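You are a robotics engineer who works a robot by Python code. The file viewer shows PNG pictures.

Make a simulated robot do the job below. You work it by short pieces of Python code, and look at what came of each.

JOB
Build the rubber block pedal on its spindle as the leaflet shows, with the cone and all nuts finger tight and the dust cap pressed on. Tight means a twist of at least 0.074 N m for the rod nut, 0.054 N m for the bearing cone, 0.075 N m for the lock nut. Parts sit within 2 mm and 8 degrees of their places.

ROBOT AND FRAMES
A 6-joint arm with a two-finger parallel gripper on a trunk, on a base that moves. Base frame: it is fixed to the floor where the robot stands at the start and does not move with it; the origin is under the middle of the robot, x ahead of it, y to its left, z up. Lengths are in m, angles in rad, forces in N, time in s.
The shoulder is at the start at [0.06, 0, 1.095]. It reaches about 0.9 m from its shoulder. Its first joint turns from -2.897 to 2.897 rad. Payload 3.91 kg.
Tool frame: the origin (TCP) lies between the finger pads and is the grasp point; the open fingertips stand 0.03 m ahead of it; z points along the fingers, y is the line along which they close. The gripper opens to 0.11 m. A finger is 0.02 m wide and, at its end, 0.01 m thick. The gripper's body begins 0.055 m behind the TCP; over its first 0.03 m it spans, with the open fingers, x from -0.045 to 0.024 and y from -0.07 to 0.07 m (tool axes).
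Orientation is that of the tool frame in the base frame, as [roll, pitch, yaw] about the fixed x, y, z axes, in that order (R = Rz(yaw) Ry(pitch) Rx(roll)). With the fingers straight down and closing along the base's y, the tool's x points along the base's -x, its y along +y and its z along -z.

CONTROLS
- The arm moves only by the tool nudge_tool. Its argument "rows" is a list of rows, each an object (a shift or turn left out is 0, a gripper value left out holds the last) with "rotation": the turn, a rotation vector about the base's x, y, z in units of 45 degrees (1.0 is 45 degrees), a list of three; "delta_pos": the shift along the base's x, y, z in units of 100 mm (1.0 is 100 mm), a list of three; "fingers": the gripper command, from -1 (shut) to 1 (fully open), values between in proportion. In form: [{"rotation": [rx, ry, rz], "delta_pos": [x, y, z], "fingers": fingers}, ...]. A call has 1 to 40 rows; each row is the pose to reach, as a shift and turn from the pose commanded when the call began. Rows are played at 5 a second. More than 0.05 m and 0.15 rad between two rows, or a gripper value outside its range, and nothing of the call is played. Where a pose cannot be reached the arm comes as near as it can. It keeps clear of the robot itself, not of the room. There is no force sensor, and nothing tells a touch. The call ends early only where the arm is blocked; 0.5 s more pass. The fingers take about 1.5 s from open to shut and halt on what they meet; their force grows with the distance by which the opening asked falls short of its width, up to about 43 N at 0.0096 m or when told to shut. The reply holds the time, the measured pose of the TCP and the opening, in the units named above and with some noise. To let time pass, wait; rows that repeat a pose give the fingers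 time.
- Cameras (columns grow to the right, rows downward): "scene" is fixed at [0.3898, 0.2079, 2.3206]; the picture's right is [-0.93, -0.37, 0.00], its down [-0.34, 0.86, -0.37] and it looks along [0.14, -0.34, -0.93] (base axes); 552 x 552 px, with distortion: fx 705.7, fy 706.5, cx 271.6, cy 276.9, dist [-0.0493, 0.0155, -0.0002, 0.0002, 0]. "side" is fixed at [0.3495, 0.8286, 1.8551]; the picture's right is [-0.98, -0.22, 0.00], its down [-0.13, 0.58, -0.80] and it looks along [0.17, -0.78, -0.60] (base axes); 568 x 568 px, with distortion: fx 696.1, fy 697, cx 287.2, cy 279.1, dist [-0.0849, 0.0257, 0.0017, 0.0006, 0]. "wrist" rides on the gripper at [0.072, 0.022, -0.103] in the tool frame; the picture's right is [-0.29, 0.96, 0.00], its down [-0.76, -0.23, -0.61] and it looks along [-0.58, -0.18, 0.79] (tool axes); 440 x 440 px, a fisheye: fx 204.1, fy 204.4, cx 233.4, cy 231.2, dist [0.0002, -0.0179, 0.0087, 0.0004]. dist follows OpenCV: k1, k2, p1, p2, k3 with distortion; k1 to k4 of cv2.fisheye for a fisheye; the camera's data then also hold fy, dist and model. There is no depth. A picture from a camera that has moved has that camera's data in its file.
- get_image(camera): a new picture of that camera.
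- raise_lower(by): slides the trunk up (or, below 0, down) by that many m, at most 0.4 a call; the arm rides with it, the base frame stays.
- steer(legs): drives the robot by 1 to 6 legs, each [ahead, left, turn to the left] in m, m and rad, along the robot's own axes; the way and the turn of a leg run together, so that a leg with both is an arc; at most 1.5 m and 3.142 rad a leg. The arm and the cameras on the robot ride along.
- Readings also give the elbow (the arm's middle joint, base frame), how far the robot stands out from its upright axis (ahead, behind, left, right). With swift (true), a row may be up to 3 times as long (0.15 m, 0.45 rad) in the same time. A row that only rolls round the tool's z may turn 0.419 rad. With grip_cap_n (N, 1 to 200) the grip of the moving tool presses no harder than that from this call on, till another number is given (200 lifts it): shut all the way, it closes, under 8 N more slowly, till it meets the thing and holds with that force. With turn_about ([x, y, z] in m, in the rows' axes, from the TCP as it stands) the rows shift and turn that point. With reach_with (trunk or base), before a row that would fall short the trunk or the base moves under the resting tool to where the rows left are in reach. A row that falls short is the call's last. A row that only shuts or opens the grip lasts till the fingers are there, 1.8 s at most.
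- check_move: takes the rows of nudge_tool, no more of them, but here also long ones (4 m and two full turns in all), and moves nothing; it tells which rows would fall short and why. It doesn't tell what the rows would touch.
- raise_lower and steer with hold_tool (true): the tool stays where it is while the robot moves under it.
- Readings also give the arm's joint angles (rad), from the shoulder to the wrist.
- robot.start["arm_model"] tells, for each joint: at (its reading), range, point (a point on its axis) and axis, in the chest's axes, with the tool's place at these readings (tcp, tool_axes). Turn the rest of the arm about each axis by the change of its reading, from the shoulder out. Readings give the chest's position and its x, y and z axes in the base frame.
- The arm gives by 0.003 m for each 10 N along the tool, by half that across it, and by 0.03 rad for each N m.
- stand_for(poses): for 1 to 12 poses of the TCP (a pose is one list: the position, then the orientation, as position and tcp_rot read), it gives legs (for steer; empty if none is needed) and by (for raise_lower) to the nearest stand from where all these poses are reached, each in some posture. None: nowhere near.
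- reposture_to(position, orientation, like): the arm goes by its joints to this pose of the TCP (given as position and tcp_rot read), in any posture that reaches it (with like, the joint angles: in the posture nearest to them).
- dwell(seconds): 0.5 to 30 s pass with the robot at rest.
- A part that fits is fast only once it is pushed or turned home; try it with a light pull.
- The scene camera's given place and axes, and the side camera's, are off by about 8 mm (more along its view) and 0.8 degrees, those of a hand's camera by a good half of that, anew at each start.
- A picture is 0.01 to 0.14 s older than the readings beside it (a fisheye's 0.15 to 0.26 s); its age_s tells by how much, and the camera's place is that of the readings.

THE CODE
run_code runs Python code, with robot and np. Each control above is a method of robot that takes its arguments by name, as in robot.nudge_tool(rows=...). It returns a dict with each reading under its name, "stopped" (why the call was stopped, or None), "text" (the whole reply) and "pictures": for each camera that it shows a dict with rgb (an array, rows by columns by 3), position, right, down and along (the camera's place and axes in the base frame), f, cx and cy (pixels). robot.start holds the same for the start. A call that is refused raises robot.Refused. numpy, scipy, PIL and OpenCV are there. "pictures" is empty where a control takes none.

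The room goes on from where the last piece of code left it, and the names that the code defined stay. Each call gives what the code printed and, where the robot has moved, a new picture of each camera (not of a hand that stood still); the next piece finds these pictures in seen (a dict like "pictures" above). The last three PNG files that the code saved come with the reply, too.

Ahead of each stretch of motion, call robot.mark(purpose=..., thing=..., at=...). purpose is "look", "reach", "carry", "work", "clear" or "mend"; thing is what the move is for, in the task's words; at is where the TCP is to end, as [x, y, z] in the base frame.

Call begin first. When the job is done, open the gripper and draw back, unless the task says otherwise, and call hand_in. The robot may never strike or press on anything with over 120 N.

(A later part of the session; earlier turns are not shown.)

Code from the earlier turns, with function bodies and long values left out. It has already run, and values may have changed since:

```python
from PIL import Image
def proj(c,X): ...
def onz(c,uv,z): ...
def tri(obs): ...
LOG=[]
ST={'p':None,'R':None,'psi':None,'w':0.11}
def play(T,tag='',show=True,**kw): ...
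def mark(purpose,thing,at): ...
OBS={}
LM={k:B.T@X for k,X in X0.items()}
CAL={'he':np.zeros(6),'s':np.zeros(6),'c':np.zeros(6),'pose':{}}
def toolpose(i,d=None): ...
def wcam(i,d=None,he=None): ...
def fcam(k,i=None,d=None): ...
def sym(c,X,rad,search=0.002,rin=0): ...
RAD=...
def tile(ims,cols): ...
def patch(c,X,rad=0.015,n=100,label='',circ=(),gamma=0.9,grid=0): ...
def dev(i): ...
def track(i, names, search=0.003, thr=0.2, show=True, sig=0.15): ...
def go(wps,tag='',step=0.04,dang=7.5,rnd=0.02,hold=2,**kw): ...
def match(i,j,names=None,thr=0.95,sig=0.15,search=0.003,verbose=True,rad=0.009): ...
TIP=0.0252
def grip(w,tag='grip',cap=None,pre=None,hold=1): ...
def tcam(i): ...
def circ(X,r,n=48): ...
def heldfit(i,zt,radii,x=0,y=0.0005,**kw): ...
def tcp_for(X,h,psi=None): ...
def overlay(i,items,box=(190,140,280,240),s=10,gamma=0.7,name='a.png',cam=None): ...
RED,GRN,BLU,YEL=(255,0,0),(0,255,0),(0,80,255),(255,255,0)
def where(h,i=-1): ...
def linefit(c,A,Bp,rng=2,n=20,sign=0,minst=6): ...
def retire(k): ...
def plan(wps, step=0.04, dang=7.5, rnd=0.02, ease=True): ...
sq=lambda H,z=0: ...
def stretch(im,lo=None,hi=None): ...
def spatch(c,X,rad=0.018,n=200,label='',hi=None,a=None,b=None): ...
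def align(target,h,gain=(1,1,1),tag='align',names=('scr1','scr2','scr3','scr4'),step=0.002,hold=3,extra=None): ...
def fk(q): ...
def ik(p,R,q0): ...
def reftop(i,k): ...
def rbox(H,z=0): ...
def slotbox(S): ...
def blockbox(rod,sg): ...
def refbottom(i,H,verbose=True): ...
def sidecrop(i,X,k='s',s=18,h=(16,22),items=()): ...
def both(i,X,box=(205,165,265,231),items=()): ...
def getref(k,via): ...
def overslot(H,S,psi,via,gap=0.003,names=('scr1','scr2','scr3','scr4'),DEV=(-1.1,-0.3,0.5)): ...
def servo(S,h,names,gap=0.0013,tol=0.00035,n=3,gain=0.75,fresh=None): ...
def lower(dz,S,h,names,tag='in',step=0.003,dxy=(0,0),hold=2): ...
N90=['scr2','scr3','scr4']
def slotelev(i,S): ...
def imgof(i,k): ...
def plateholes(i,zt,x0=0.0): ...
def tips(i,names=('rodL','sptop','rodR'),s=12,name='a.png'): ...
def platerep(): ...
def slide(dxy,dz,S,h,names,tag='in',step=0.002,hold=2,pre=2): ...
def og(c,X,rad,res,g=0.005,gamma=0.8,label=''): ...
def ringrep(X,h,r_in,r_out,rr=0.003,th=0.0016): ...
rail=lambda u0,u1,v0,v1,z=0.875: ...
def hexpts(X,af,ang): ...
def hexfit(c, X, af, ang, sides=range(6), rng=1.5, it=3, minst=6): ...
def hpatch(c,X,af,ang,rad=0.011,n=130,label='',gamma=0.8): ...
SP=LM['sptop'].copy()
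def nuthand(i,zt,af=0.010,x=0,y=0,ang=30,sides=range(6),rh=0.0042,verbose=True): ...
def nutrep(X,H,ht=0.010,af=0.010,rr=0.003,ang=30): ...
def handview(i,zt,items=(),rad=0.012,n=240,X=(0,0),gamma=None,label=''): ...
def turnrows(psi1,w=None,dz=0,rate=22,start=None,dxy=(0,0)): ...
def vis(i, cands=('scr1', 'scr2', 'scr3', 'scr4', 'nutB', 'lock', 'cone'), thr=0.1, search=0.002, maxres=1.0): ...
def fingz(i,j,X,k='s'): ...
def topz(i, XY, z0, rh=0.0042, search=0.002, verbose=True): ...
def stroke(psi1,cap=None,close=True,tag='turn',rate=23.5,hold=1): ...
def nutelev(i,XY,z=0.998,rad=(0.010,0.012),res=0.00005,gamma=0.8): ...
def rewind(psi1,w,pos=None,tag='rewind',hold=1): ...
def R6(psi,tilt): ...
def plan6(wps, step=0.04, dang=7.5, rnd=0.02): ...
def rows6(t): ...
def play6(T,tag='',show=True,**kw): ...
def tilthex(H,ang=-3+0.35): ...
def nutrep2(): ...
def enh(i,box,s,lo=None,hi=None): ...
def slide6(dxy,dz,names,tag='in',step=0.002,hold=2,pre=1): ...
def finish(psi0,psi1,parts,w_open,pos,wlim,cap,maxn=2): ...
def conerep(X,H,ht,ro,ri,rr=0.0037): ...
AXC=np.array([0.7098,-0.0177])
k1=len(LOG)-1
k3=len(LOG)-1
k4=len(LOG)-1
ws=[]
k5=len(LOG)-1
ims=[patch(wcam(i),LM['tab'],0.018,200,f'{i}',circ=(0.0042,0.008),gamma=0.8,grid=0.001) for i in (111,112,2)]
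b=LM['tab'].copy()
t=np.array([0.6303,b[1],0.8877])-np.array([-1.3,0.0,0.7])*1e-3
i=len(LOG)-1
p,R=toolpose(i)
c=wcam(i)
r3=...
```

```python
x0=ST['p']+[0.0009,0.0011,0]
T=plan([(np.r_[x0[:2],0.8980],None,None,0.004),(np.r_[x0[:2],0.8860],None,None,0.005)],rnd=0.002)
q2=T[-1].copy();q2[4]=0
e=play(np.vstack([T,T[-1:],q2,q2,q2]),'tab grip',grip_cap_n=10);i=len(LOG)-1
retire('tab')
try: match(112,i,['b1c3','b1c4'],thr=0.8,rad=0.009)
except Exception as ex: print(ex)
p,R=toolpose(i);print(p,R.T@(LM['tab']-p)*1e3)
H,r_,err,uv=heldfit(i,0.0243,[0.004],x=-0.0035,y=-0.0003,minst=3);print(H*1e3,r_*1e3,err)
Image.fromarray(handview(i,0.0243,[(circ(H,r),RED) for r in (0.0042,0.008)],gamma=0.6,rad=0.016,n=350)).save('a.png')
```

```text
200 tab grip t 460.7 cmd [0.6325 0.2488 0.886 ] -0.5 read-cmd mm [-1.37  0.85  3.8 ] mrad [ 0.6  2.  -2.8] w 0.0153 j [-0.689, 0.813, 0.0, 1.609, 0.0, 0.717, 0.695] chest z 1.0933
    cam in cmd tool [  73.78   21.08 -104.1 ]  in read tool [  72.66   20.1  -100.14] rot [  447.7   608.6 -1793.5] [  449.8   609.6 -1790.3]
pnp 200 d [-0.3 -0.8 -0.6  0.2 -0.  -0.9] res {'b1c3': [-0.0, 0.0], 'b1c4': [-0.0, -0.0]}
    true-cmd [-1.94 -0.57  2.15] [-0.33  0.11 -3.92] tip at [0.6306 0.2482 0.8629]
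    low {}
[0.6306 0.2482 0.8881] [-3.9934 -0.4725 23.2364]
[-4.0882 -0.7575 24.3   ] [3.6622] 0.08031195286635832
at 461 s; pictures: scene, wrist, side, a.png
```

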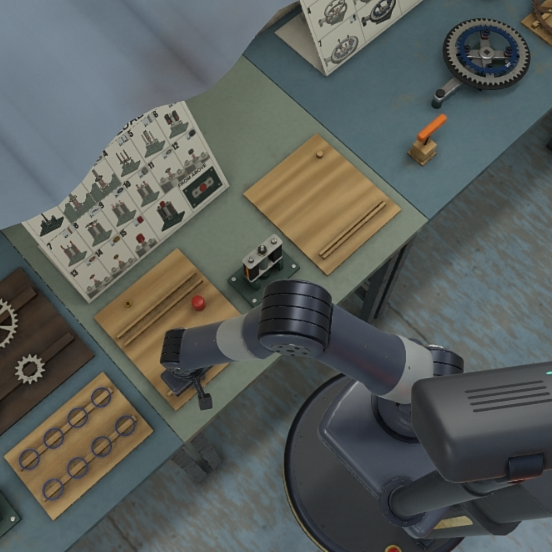

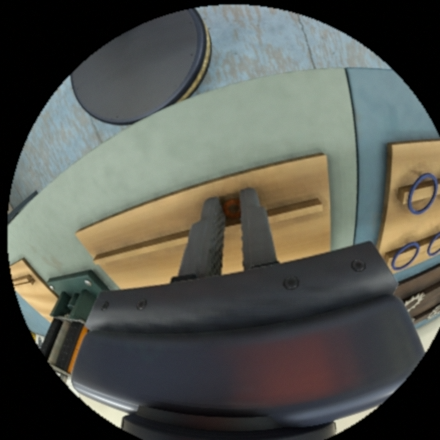

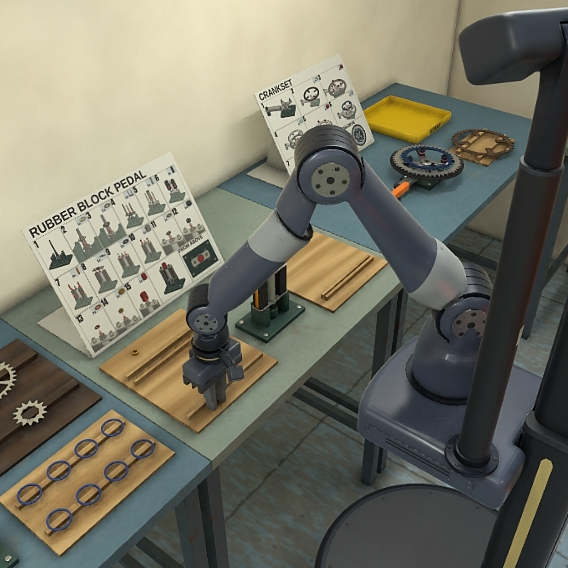

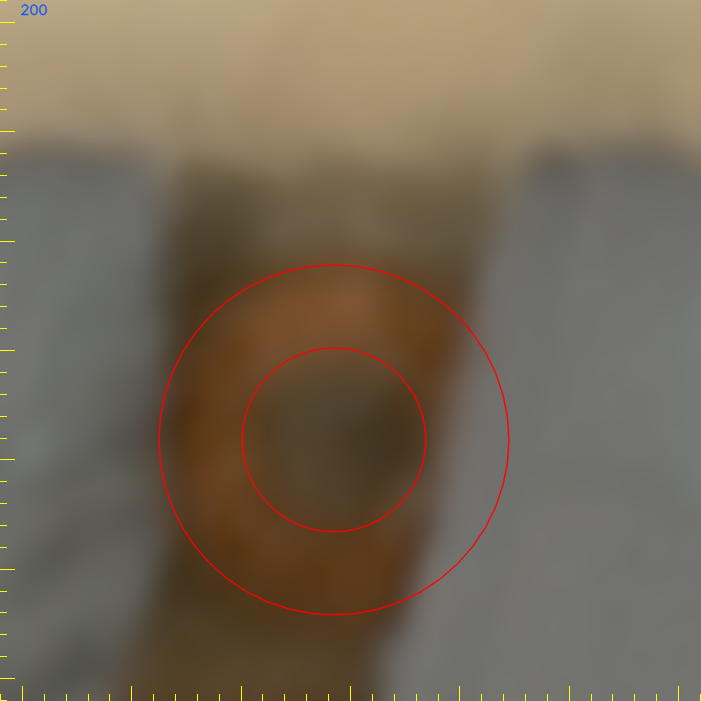

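```python
Hw=np.array([-0.0039,-0.00045,0.0252])
DEV=np.array([-1.8,-1.2,1.0])*1e-3
t=tcp_for(SP+[0,0,0.002],Hw,90.0)-DEV
mark('carry','copper washer',[t[0],t[1],1.028])
go([(ST['p']+[-0.001,0,0.016],None,None,0.010),(ST['p']+[-0.001,0,0.055],None,None),([0.675,0.07,1.060],66,None),([0.696,t[1]+0.006,1.062],88,None,0.03),(t+[0,0,0.013],90,None,0.012),(t,None,None,0.004)],'tab over',rnd=0.015)
track(-1,N90,thr=0.1,search=0.002)
ringrep(SP,Hw,0.0042,0.008,rr=0.0036,th=0.0009)
Image.fromarray(handview(-1,0.0243,[(circ(Hw,r),RED) for r in (0.0042,0.008)],gamma=0.7,rad=0.016,n=300)).save('b.png')
```

```text
201 tab over t 465.8 cmd [ 0.7099 -0.0214  1.0388] 90.0 read-cmd mm [-0.87 -1.    0.52] mrad [-1.  -1.6 -1.2] w 0.0 j [-0.028, 0.476, 0.0, 1.592, 0.0, 1.072, -1.548] chest z 1.095
    cam in cmd tool [  73.22   24.08 -102.02]  in read tool [  72.34   22.96 -101.46] rot [  449.1   608.7 -1790.3] [  451.3   607.6 -1789.7]
pnp 201 d [ 0.4 -0.2  0.5 -0.6 -1.2  0.3] res {'scr2': [-0.1, 0.1], 'scr3': [0.1, -0.3], 'scr4': [-0.1, 0.2]}
    true-cmd [-1.28 -1.31  0.54] [ 0.25 -2.99 -0.37] tip at [ 0.7087 -0.0227  1.0141]
err [-0.59  0.11 -1.55] w 0.0
at 466 s; pictures: scene, wrist, side, a.png, b.png
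```

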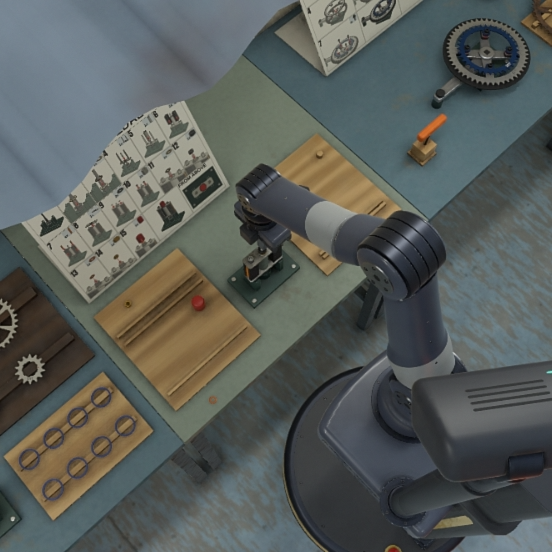

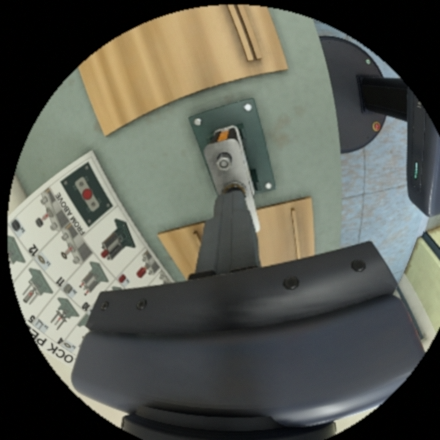

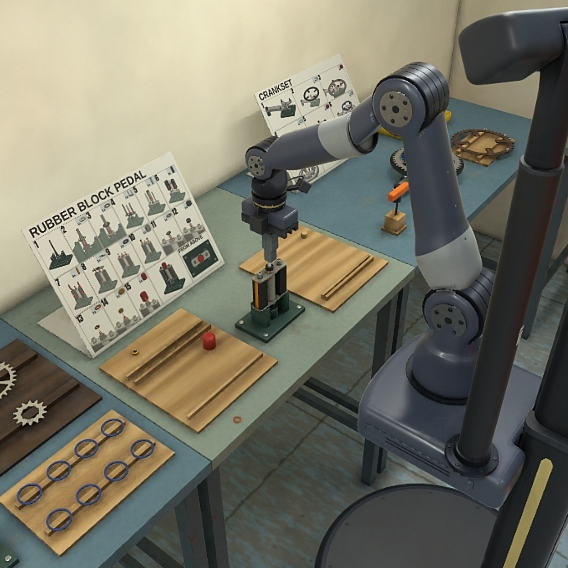

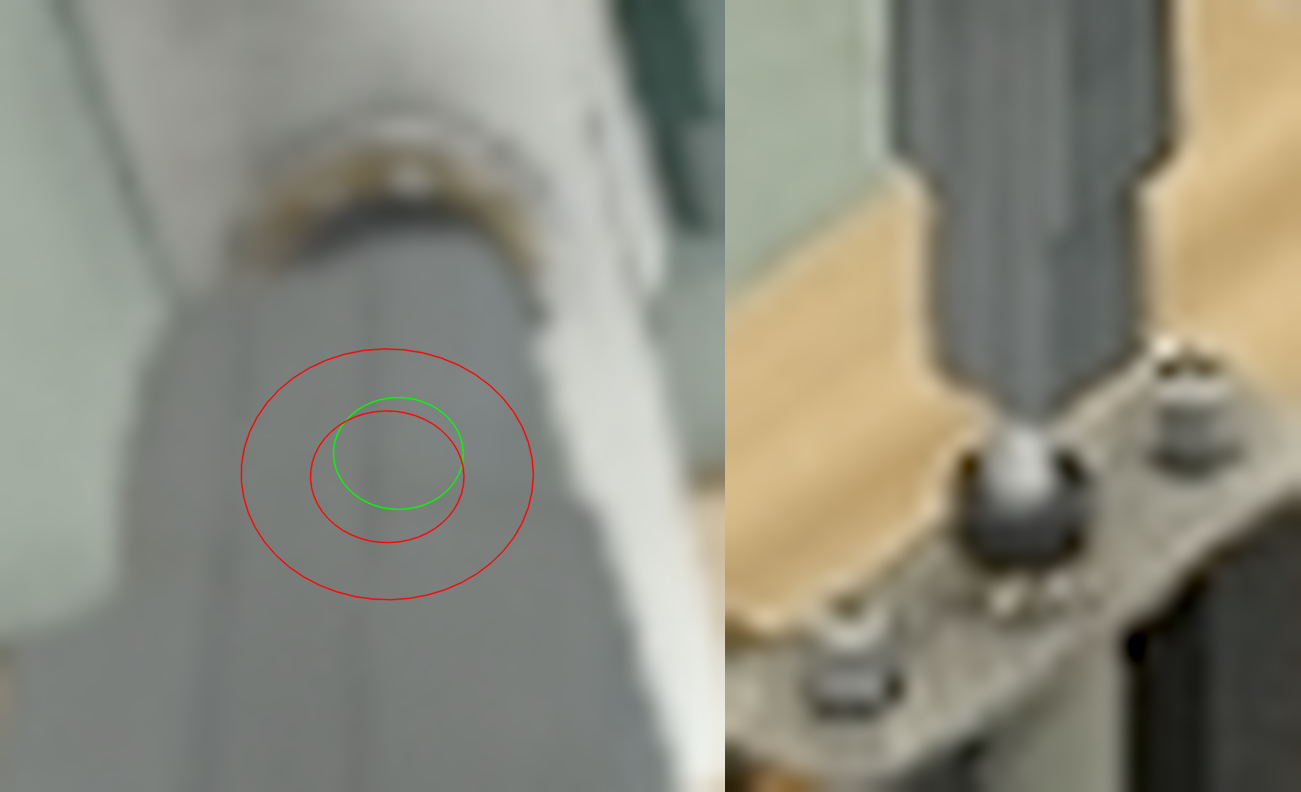

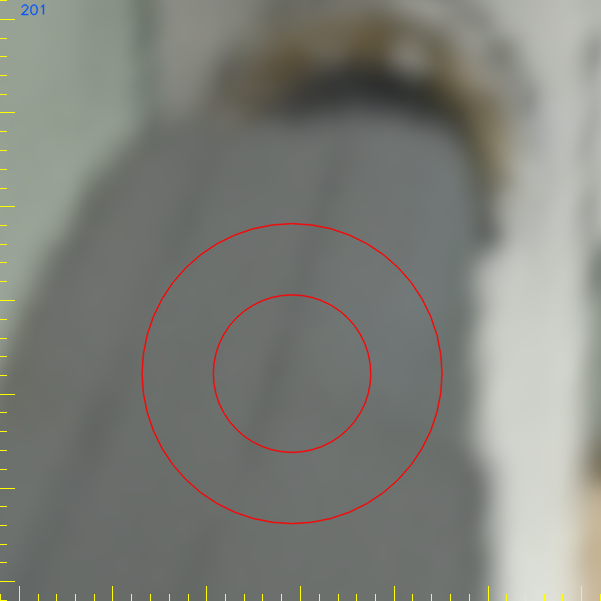

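```python
i=201
def blob(k,uv0,i,j):
    a=np.asarray(fcam(k,i)['rgb'],np.float32);b=np.asarray(fcam(k,j)['rgb'],np.float32)
    x,y=uv0;s=9;d=np.abs(a-b)[y-s:y+s+1,x-s:x+s+1].sum(2);d=np.maximum(d-np.median(d)-12,0)
    gy,gx=np.mgrid[-s:s+1,-s:s+1];return np.array([x+(gx*d).sum()/d.sum(),y+(gy*d).sum()/d.sum()])
us=blob('s',(237,420),201,198);uc=blob('c',(213,400),201,198);print(us,uc)
for z in (0.848,0.850,0.852,0.854):print(z,onz(fcam('s',i),us,z),onz(fcam('c',i),uc,z))
X=onz(fcam('s',i),us,0.851)
Image.fromarray(np.hstack([og(fcam(k,i),np.array(X),(0.06,0.06),0.0002,g=0.01,label=k) for k in 'sc'])).save('a.png')
```

```text
[236.5681 419.2948] [212.2441 399.6524]
0.848 [0.5826 0.2448 0.848 ] [0.579  0.2498 0.848 ]
0.85 [0.5814 0.2461 0.85  ] [0.5786 0.25   0.85  ]
0.852 [0.5802 0.2474 0.852 ] [0.5781 0.2501 0.852 ]
0.854 [0.5789 0.2487 0.854 ] [0.5777 0.2502 0.854 ]
at 466 s; pictures: a.png
```

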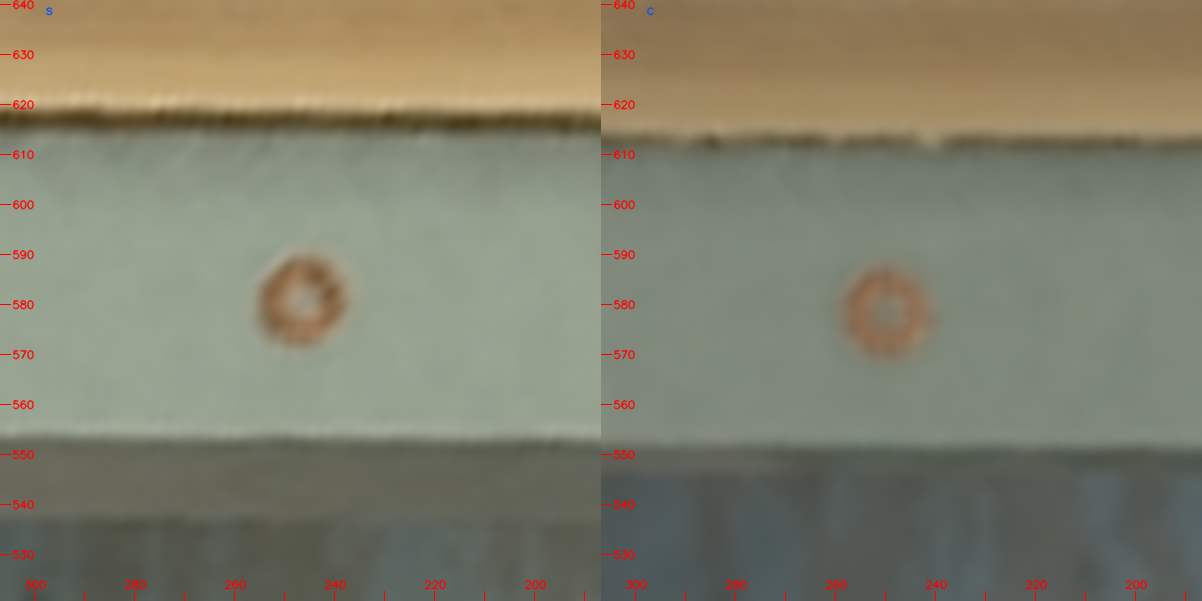

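```python
Xw,rs=tri([(fcam('s',201),us),(fcam('c',201),uc)]);print(Xw,rs)
LM['tab2']=np.array(Xw);RAD['tab2']=0.0095
t=np.r_[Xw[:2],0.8555+TIP]-np.array([-1.5,-0.5,0.5])*1e-3
WP=[(ST['p']+[0,0,0.015],None,0.008),([0.66,0.06,1.045],None,0.027),([t[0],t[1],0.945],90,0.028),(t+[0,0,0.024],None,None,0.02),(t+[0,0,0.010],None,None,0.005)]
T=plan(WP);print(len(T),robot.check_move(rows=rows6(np.c_[T,np.zeros(len(T))][:40]))['text'][:300])
mark('mend','copper washer',[Xw[0],Xw[1],0.881])
go(WP,'tab2 hover');i=len(LOG)-1
try: match(199,i,['b1c4','b1c3'],thr=0.7,rad=0.009)
except Exception as ex: print(ex)
c=wcam(i);X,f=sym(c,LM['tab2'],0.0095,0.004);print(X,f)
X3,rs=tri([(fcam('s',201),us),(fcam('c',201),uc),(c,proj(c,X)[0])]);print(X3,rs)
p,R=toolpose(i);print('in hand',R.T@(X-p)*1e3)
zt=(R.T@(X-p))[2]
Image.fromarray(handview(i,zt,[(circ(R.T@(X-p),r),RED) for r in (0.0042,0.008)],gamma=0.8,rad=0.02,n=350)).save('a.png')
```

```text
[0.5772 0.2504 0.8568] [array([0.03, 0.  ]), array([-0.03, -0.01])]
17 every row is in reach
202 tab2 hover t 469.7 cmd [0.5787 0.2509 0.8902] 90.0 read-cmd mm [-1.68 -2.42 -0.  ] mrad [ 1.   3.6 -2.2] w 0.0275 j [-0.773, 0.747, 0.0, 1.749, 0.005, 0.648, -0.806] chest z 1.0957
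    cam in cmd tool [  73.27   23.87 -101.7 ]  in read tool [  70.8    22.4  -101.69] rot [  452.4   602.6 -1793.7] [  449.5   604.4 -1790.4]
    low {'b1c3': 0.0}
[0.5765 0.2503 0.8568] 0.18006294965744019
[0.5769 0.2504 0.8569] [array([0.13, 0.05]), array([0.05, 0.07]), array([-0.48,  0.3 ])]
in hand [-1.1509 -0.2407 32.9795]
at 470 s; pictures: scene, wrist, side, a.png
```

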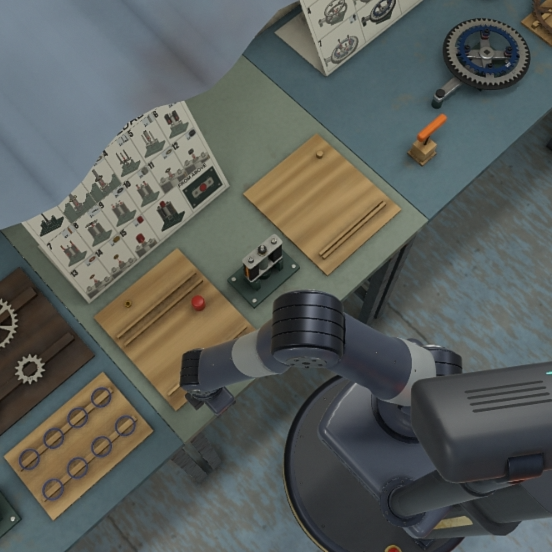

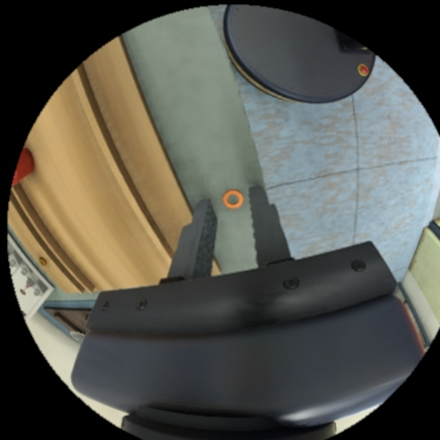

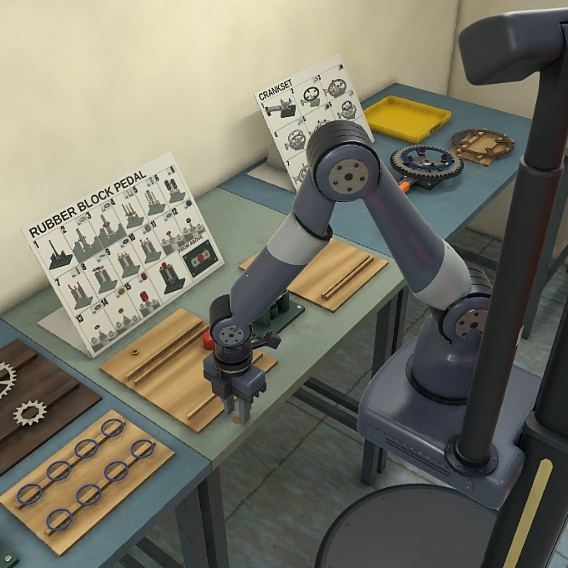

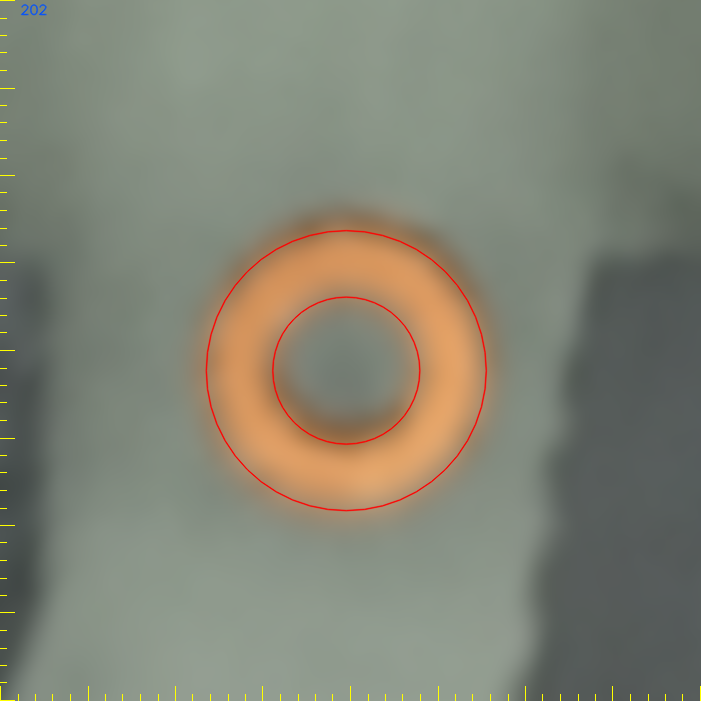

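```python
LM['tab2']=X.copy()
go([(np.array([ST['p'][0],ST['p'][1]+0.0004,0.8782]),None,None,0.004)],'tab2 down',hold=2);i=len(LOG)-1
try: match(202,i,['b1c4'],thr=0.7,rad=0.009)
except Exception as ex: print(ex)
print(dev(i),toolpose(i)[0][2]-TIP)
X2,f=sym(tcam(i),[0,0,-0.0238],0.0095,0.003);print(X2*1e3,f)
Image.fromarray(handview(i,0.0238,[(circ([X2[0],-X2[1],0],r),RED) for r in (0.0042,0.008)],gamma=0.8,rad=0.02,n=350)).save('a.png')
```

```text
203 tab2 down t 471.2 cmd [0.5787 0.2513 0.8782] 90.0 read-cmd mm [-2.63 -1.27  2.8 ] mrad [-3.   0.6 -4.2] w 0.0275 j [-0.778, 0.773, 0.0, 1.747, -0.003, 0.623, -0.796] chest z 1.0958
    cam in cmd tool [  72.72   24.21 -105.1 ]  in read tool [  71.84   21.34 -102.07] rot [  447.4   605.  -1792. ] [  450.7   606.2 -1787.4]
    low {}
(array([-2.6938, -1.1624,  2.6352]), array([-1.7229,  0.2811, -2.482 ])) 0.8556351564527437
[ -1.4614  -0.0194 -23.8   ] 0.21275067329406738
at 471 s; pictures: scene, wrist, side, a.png
```

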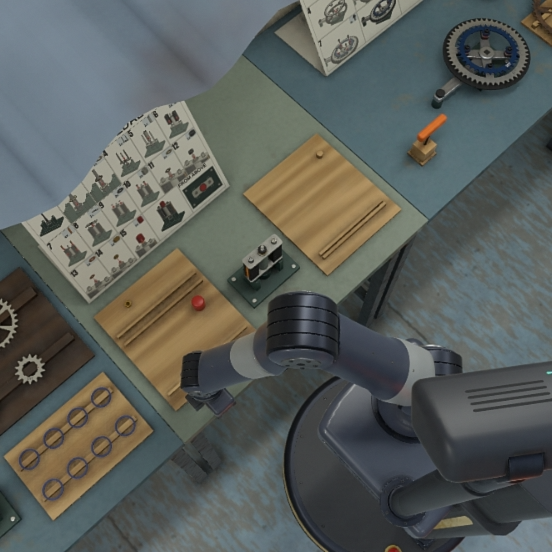

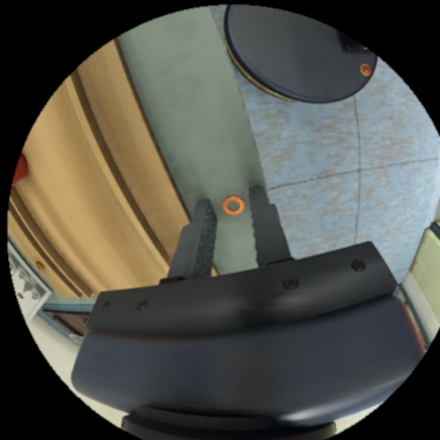

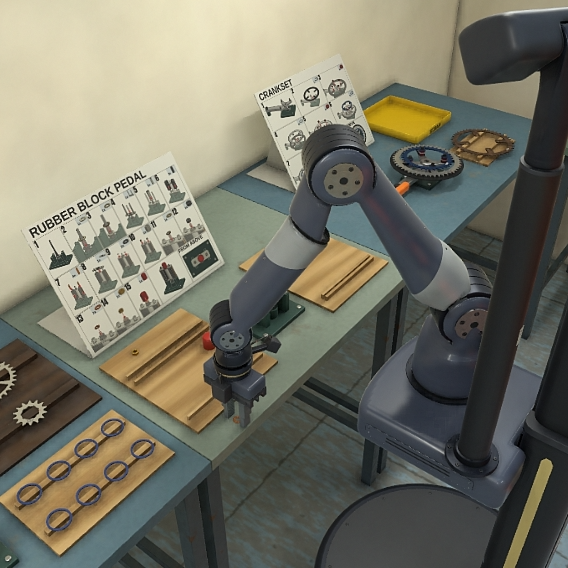

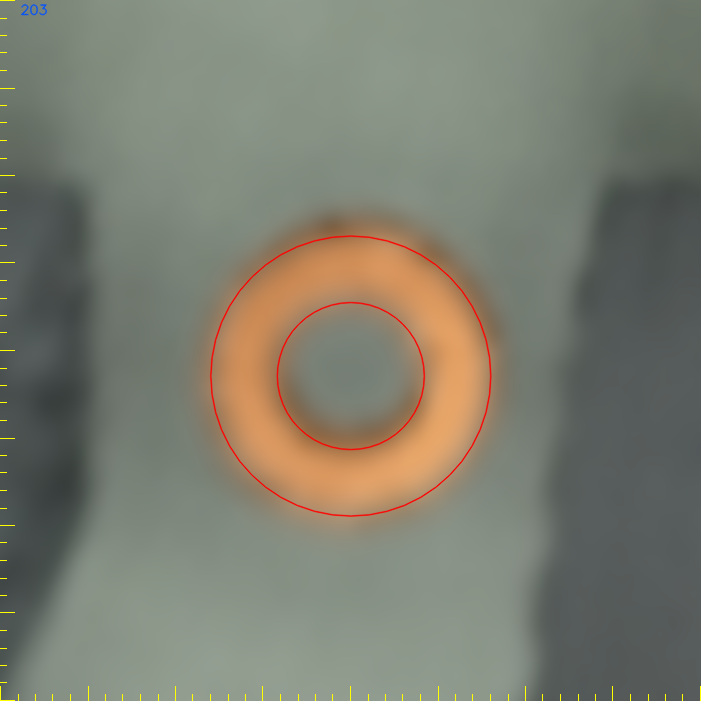

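```python
e=grip(0.0,'tab2 grip',cap=7,hold=3);ia=len(LOG)-1
retire('tab2')
if e['width']>0.014 and e['width']<0.0165:
    go([(ST['p']+[0,0,0.012],None,None,0.004)],'tab2 lift',hold=2)
ims=[]
for j in (ia,len(LOG)-1):
    H,r_,err,uv=heldfit(j,0.0243,[0.004],x=-0.0012,y=-0.0003,minst=3);print(H*1e3,r_*1e3,err,LOG[j]['width'])
    ims.append(handview(j,0.0243,[(circ(H,r),RED) for r in (0.0042,0.008)],gamma=0.8,rad=0.016,n=300))
Image.fromarray(np.hstack(ims)).save('a.png')
```

```text
204 tab2 grip t 473.2 cmd [0.5787 0.2513 0.8782] 90.0 read-cmd mm [-1.46 -0.94  1.9 ] mrad [-5.   0.6 -4.2] w 0.0146 j [-0.778, 0.773, 0.0, 1.744, -0.005, 0.625, -0.794] chest z 1.0957
    cam in cmd tool [  72.97   23.32 -104.1 ]  in read tool [  72.62   21.62 -101.83] rot [  445.4   603.7 -1792.5] [  450.6   606.4 -1787.7]
205 tab2 lift t 474.7 cmd [0.5787 0.2513 0.8902] 90.0 read-cmd mm [-1.56  0.44  1.8 ] mrad [-5.   0.6 -4.2] w 0.0146 j [-0.782, 0.747, 0.0, 1.745, -0.007, 0.653, -0.791] chest z 1.0957
    cam in cmd tool [  72.65   23.58 -104.2 ]  in read tool [  73.69   21.78 -102.02] rot [  444.2   604.4 -1793.3] [  449.3   607.1 -1788.5]
[-1.76   -0.7065 24.3   ] [4.373] 0.07424101523089127 0.0146
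[-1.7504 -0.6504 24.3   ] [4.4865] 0.08614321807967878 0.0146
at 475 s; pictures: scene, wrist, side, a.png
```

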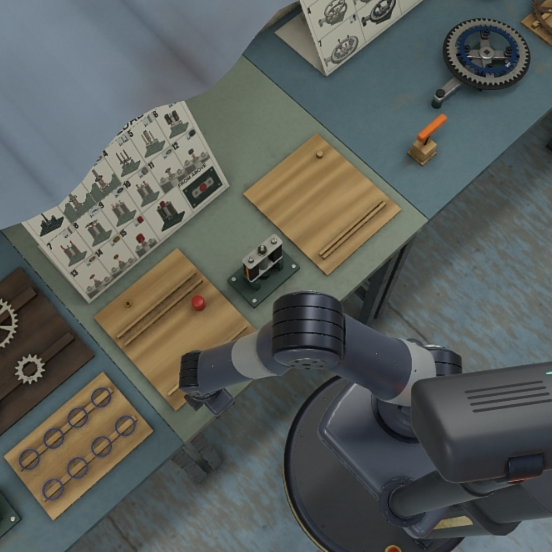

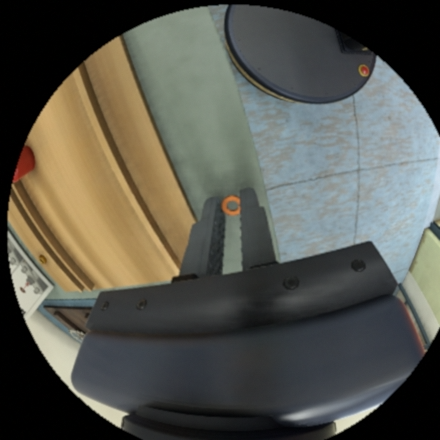

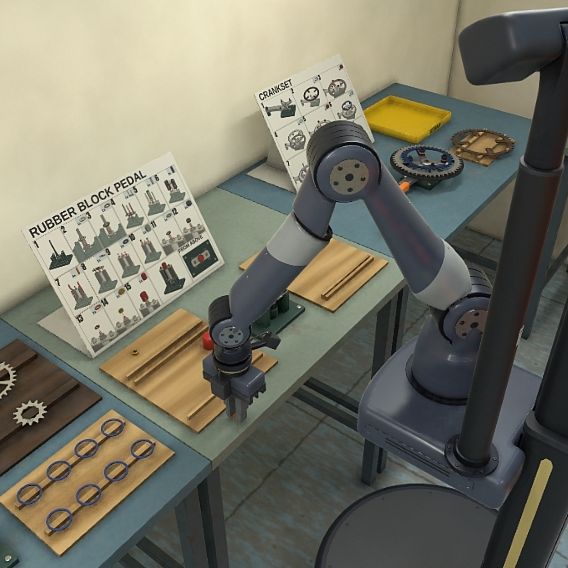

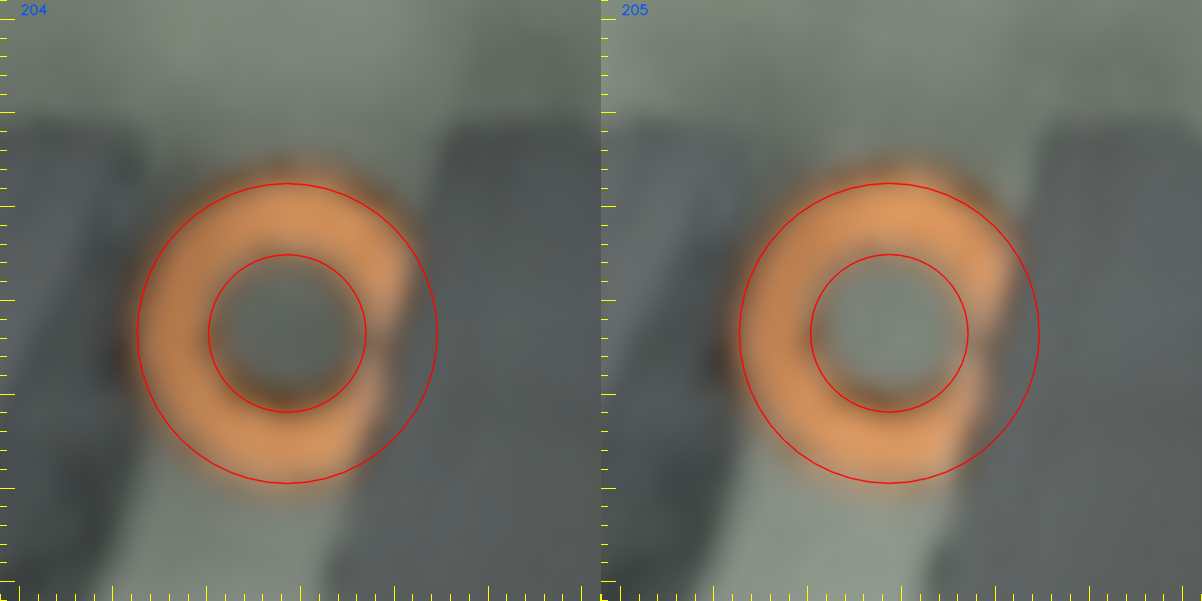

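```python
Hw=np.array([-0.0014,-0.00055,0.0252])
DEV=np.array([-1.6,-1.3,0.9])*1e-3
t=tcp_for(SP+[0,0,0.002],Hw,90.0)-DEV
mark('carry','copper washer',[t[0],t[1],1.028])
go([([0.60,0.245,0.93],None,None,0.03),([0.690,0.075,1.058],None,None,0.035),(t+[0,0,0.014],90,None,0.016),(t,None,None,0.004)],'tab over',rnd=0.02)
track(-1,N90,thr=0.1,search=0.002)
ringrep(SP,Hw,0.0042,0.008,rr=0.0036,th=0.0009)
```

```text
206 tab over t 479.4 cmd [ 0.7096 -0.0188  1.0389] 90.0 read-cmd mm [-1.47 -0.05  0.12] mrad [-1.   2.6 -4.2] w 0.0146 j [-0.035, 0.476, 0.0, 1.593, -0.002, 1.073, -1.541] chest z 1.0938
    cam in cmd tool [  72.92   25.14 -103.02]  in read tool [  73.07   23.63 -102.77] rot [  449.3   602.6 -1793.2] [  449.4   604.2 -1788.2]
pnp 206 d [ 0.5 -0.5  0.1 -1.5 -1.5  0.8] res {'scr2': [-0.0, 0.0], 'scr3': [0.0, -0.2], 'scr4': [-0.0, 0.1]}
    true-cmd [-2.16 -1.12  0.34] [-2.14  1.22 -1.75] tip at [ 0.7075 -0.02    1.014 ]
err [ 0.59 -0.13 -1.44] w 0.0146
at 479 s; pictures: scene, wrist, side, a.png
```

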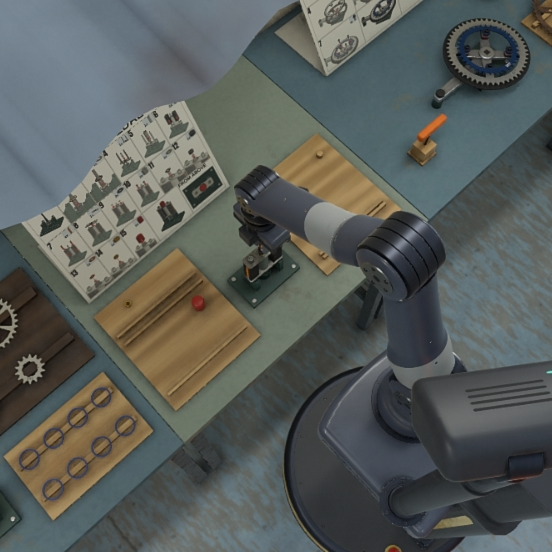

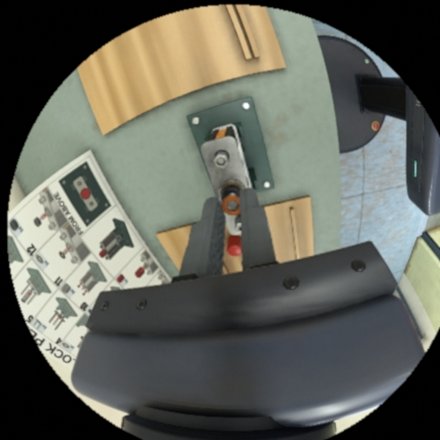

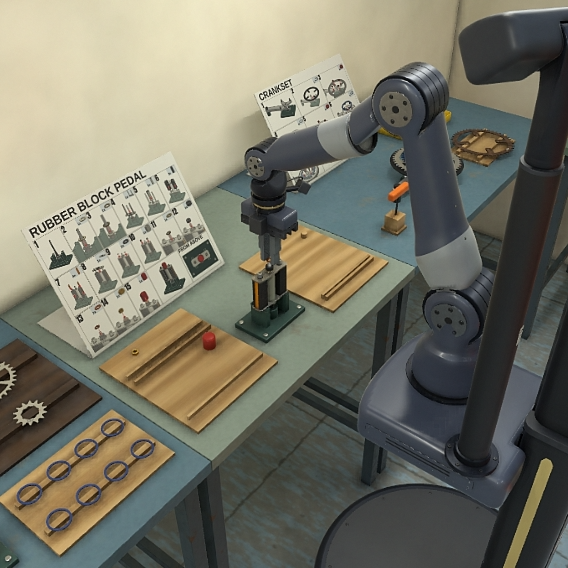

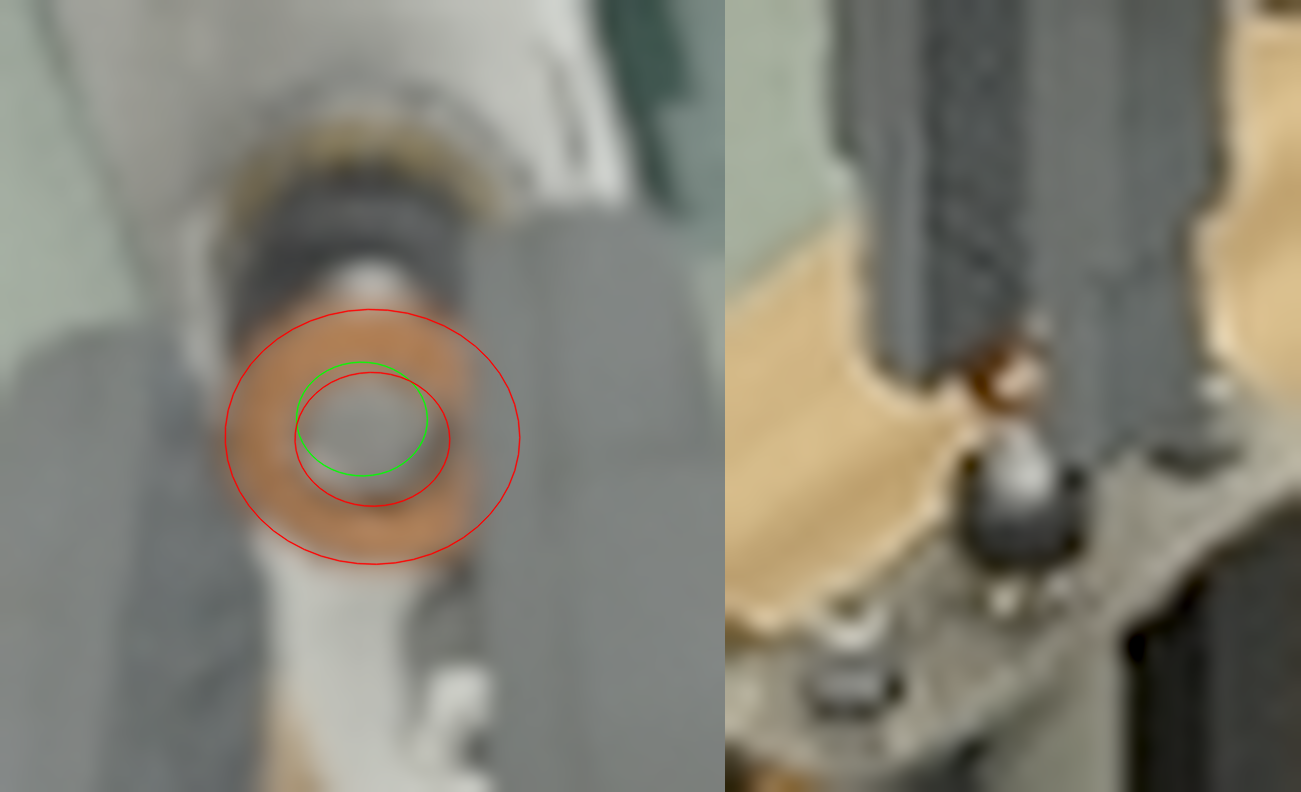

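```python
Hw=np.array([-0.0012,-0.00065,0.0252])
got=slide([0.0002,0.0001],0.0016,SP,Hw,N90,pre=0,hold=2,step=0.001)
e=SP-where(Hw)
if np.hypot(e[0],e[1])<0.0007:
    got=slide(0.3*e[:2],0.0035,SP,Hw,N90,pre=0,step=0.0012)
ringrep(SP,Hw,0.0042,0.008,rr=0.0036,th=0.0009)
```

```text
pnp 207 d [ 0.3 -0.1 -0.2 -0.3 -1.   0.7] res {'scr2': [-0.1, -0.0], 'scr3': [-0.0, -0.1], 'scr4': [0.1, 0.1]}
    true-cmd [-1.92 -1.38  0.5 ] [-0.97  1.24 -2.01] tip at [ 0.7079 -0.0201  1.0126]
  lowered 1.45 of 1.6 err [0.05 0.21 0.01]
pnp 208 d [-0.  -0.7  0.2 -1.5  0.1  0.6] res {'scr2': [0.0, 0.0], 'scr3': [-0.0, -0.1], 'scr4': [-0.0, 0.0]}
    true-cmd [-1.61 -0.63  1.21] [-1.09  1.5  -2.38] tip at [ 0.7082 -0.0193  1.0098]
  lowered 2.79 of 3.5 err [-0.27 -0.6   2.79]
err [-0.27 -0.6   2.79] w 0.0146
at 482 s; pictures: scene, wrist, side, a.png
```

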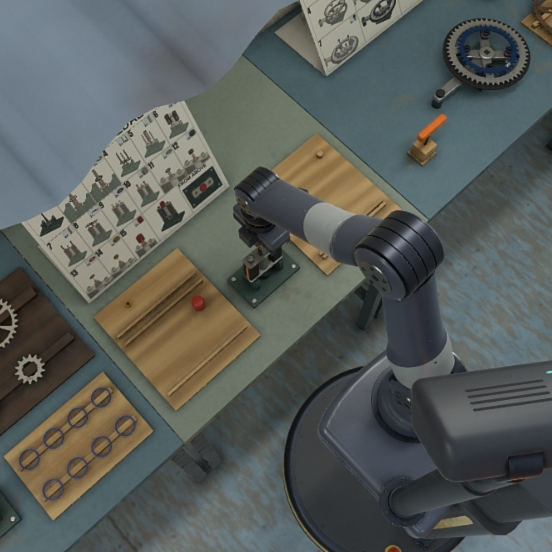

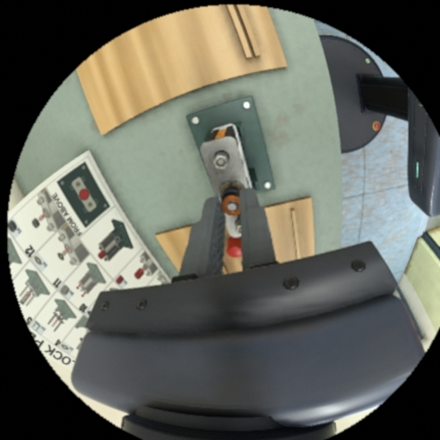

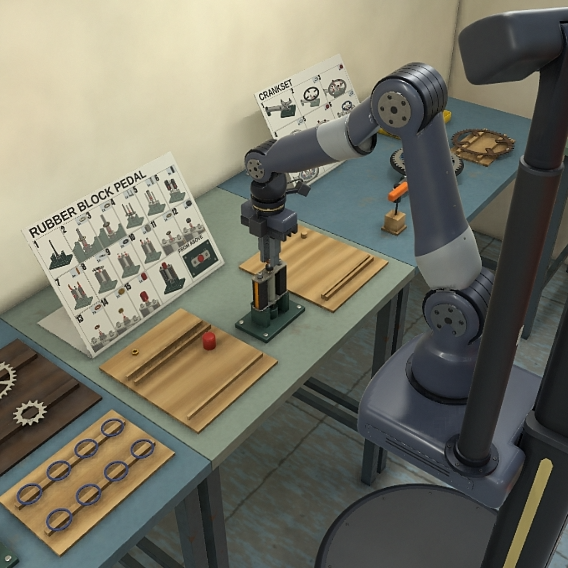

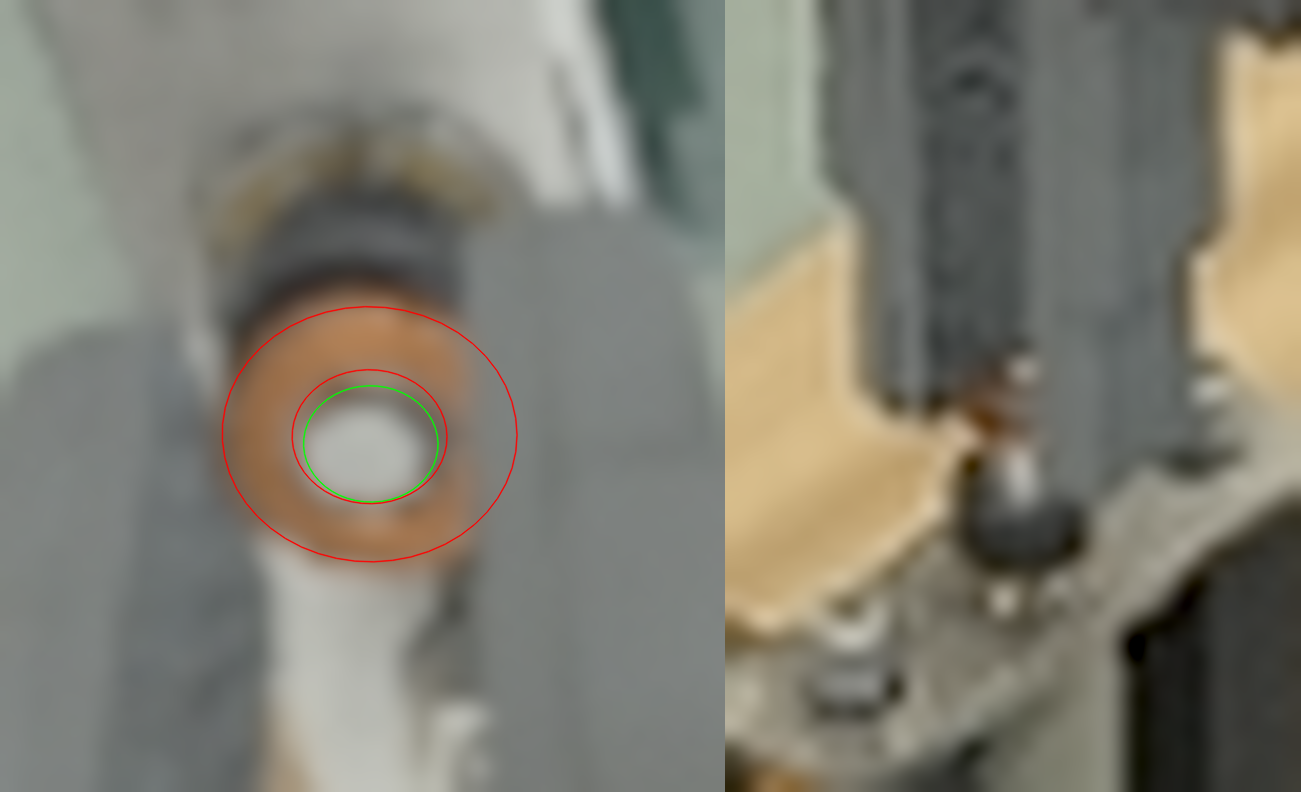

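```python
q=np.r_[ST['p'],ST['psi'],ST['w']];T=[]
for dz in (0.002,0.004,0.0060):
    a=q.copy();a[:3]+=[-0.0001,-0.0003,-dz];T.append(a)
a2=a.copy();a2[4]=0.022;T+=[a,a2,a2,a2,a2]
e=play(np.array(T),'tab release');i8=len(LOG)-1
track(-1,N90,thr=0.1,search=0.0015)
both(-1,SP-[0,0,0.01],box=(205,168,259,227),items=[('w',circ(np.r_[SP[:2],1.0035],0.008),GRN),('w',circ(np.r_[SP[:2],0.9925],0.011),RED)])
```

```text
209 tab release t 483.5 cmd [ 0.7098 -0.0189  1.0278] 90.0 read-cmd mm [-2.7  -1.54 -0.38] mrad [-1.   0.6 -4.2] w 0.0225 j [-0.033, 0.494, 0.0, 1.609, 0.0, 1.038, -1.543] chest z 1.0938
    cam in cmd tool [  73.62   23.75 -102.02]  in read tool [  72.28   20.82 -102.32] rot [  449.5   604.5 -1793.2] [  451.    604.3 -1788.9]
pnp 209 d [ 0.1 -0.1  0.3  0.1 -0.2  1.3] res {'scr2': [0.1, 0.1], 'scr3': [-0.1, -0.1], 'scr4': [-0.0, 0.0]}
    true-cmd [-2.39 -1.75 -0.11] [ 0.01  0.93 -1.51] tip at [ 0.7074 -0.0207  1.0025]
at 484 s; pictures: scene, wrist, side, a.png
```

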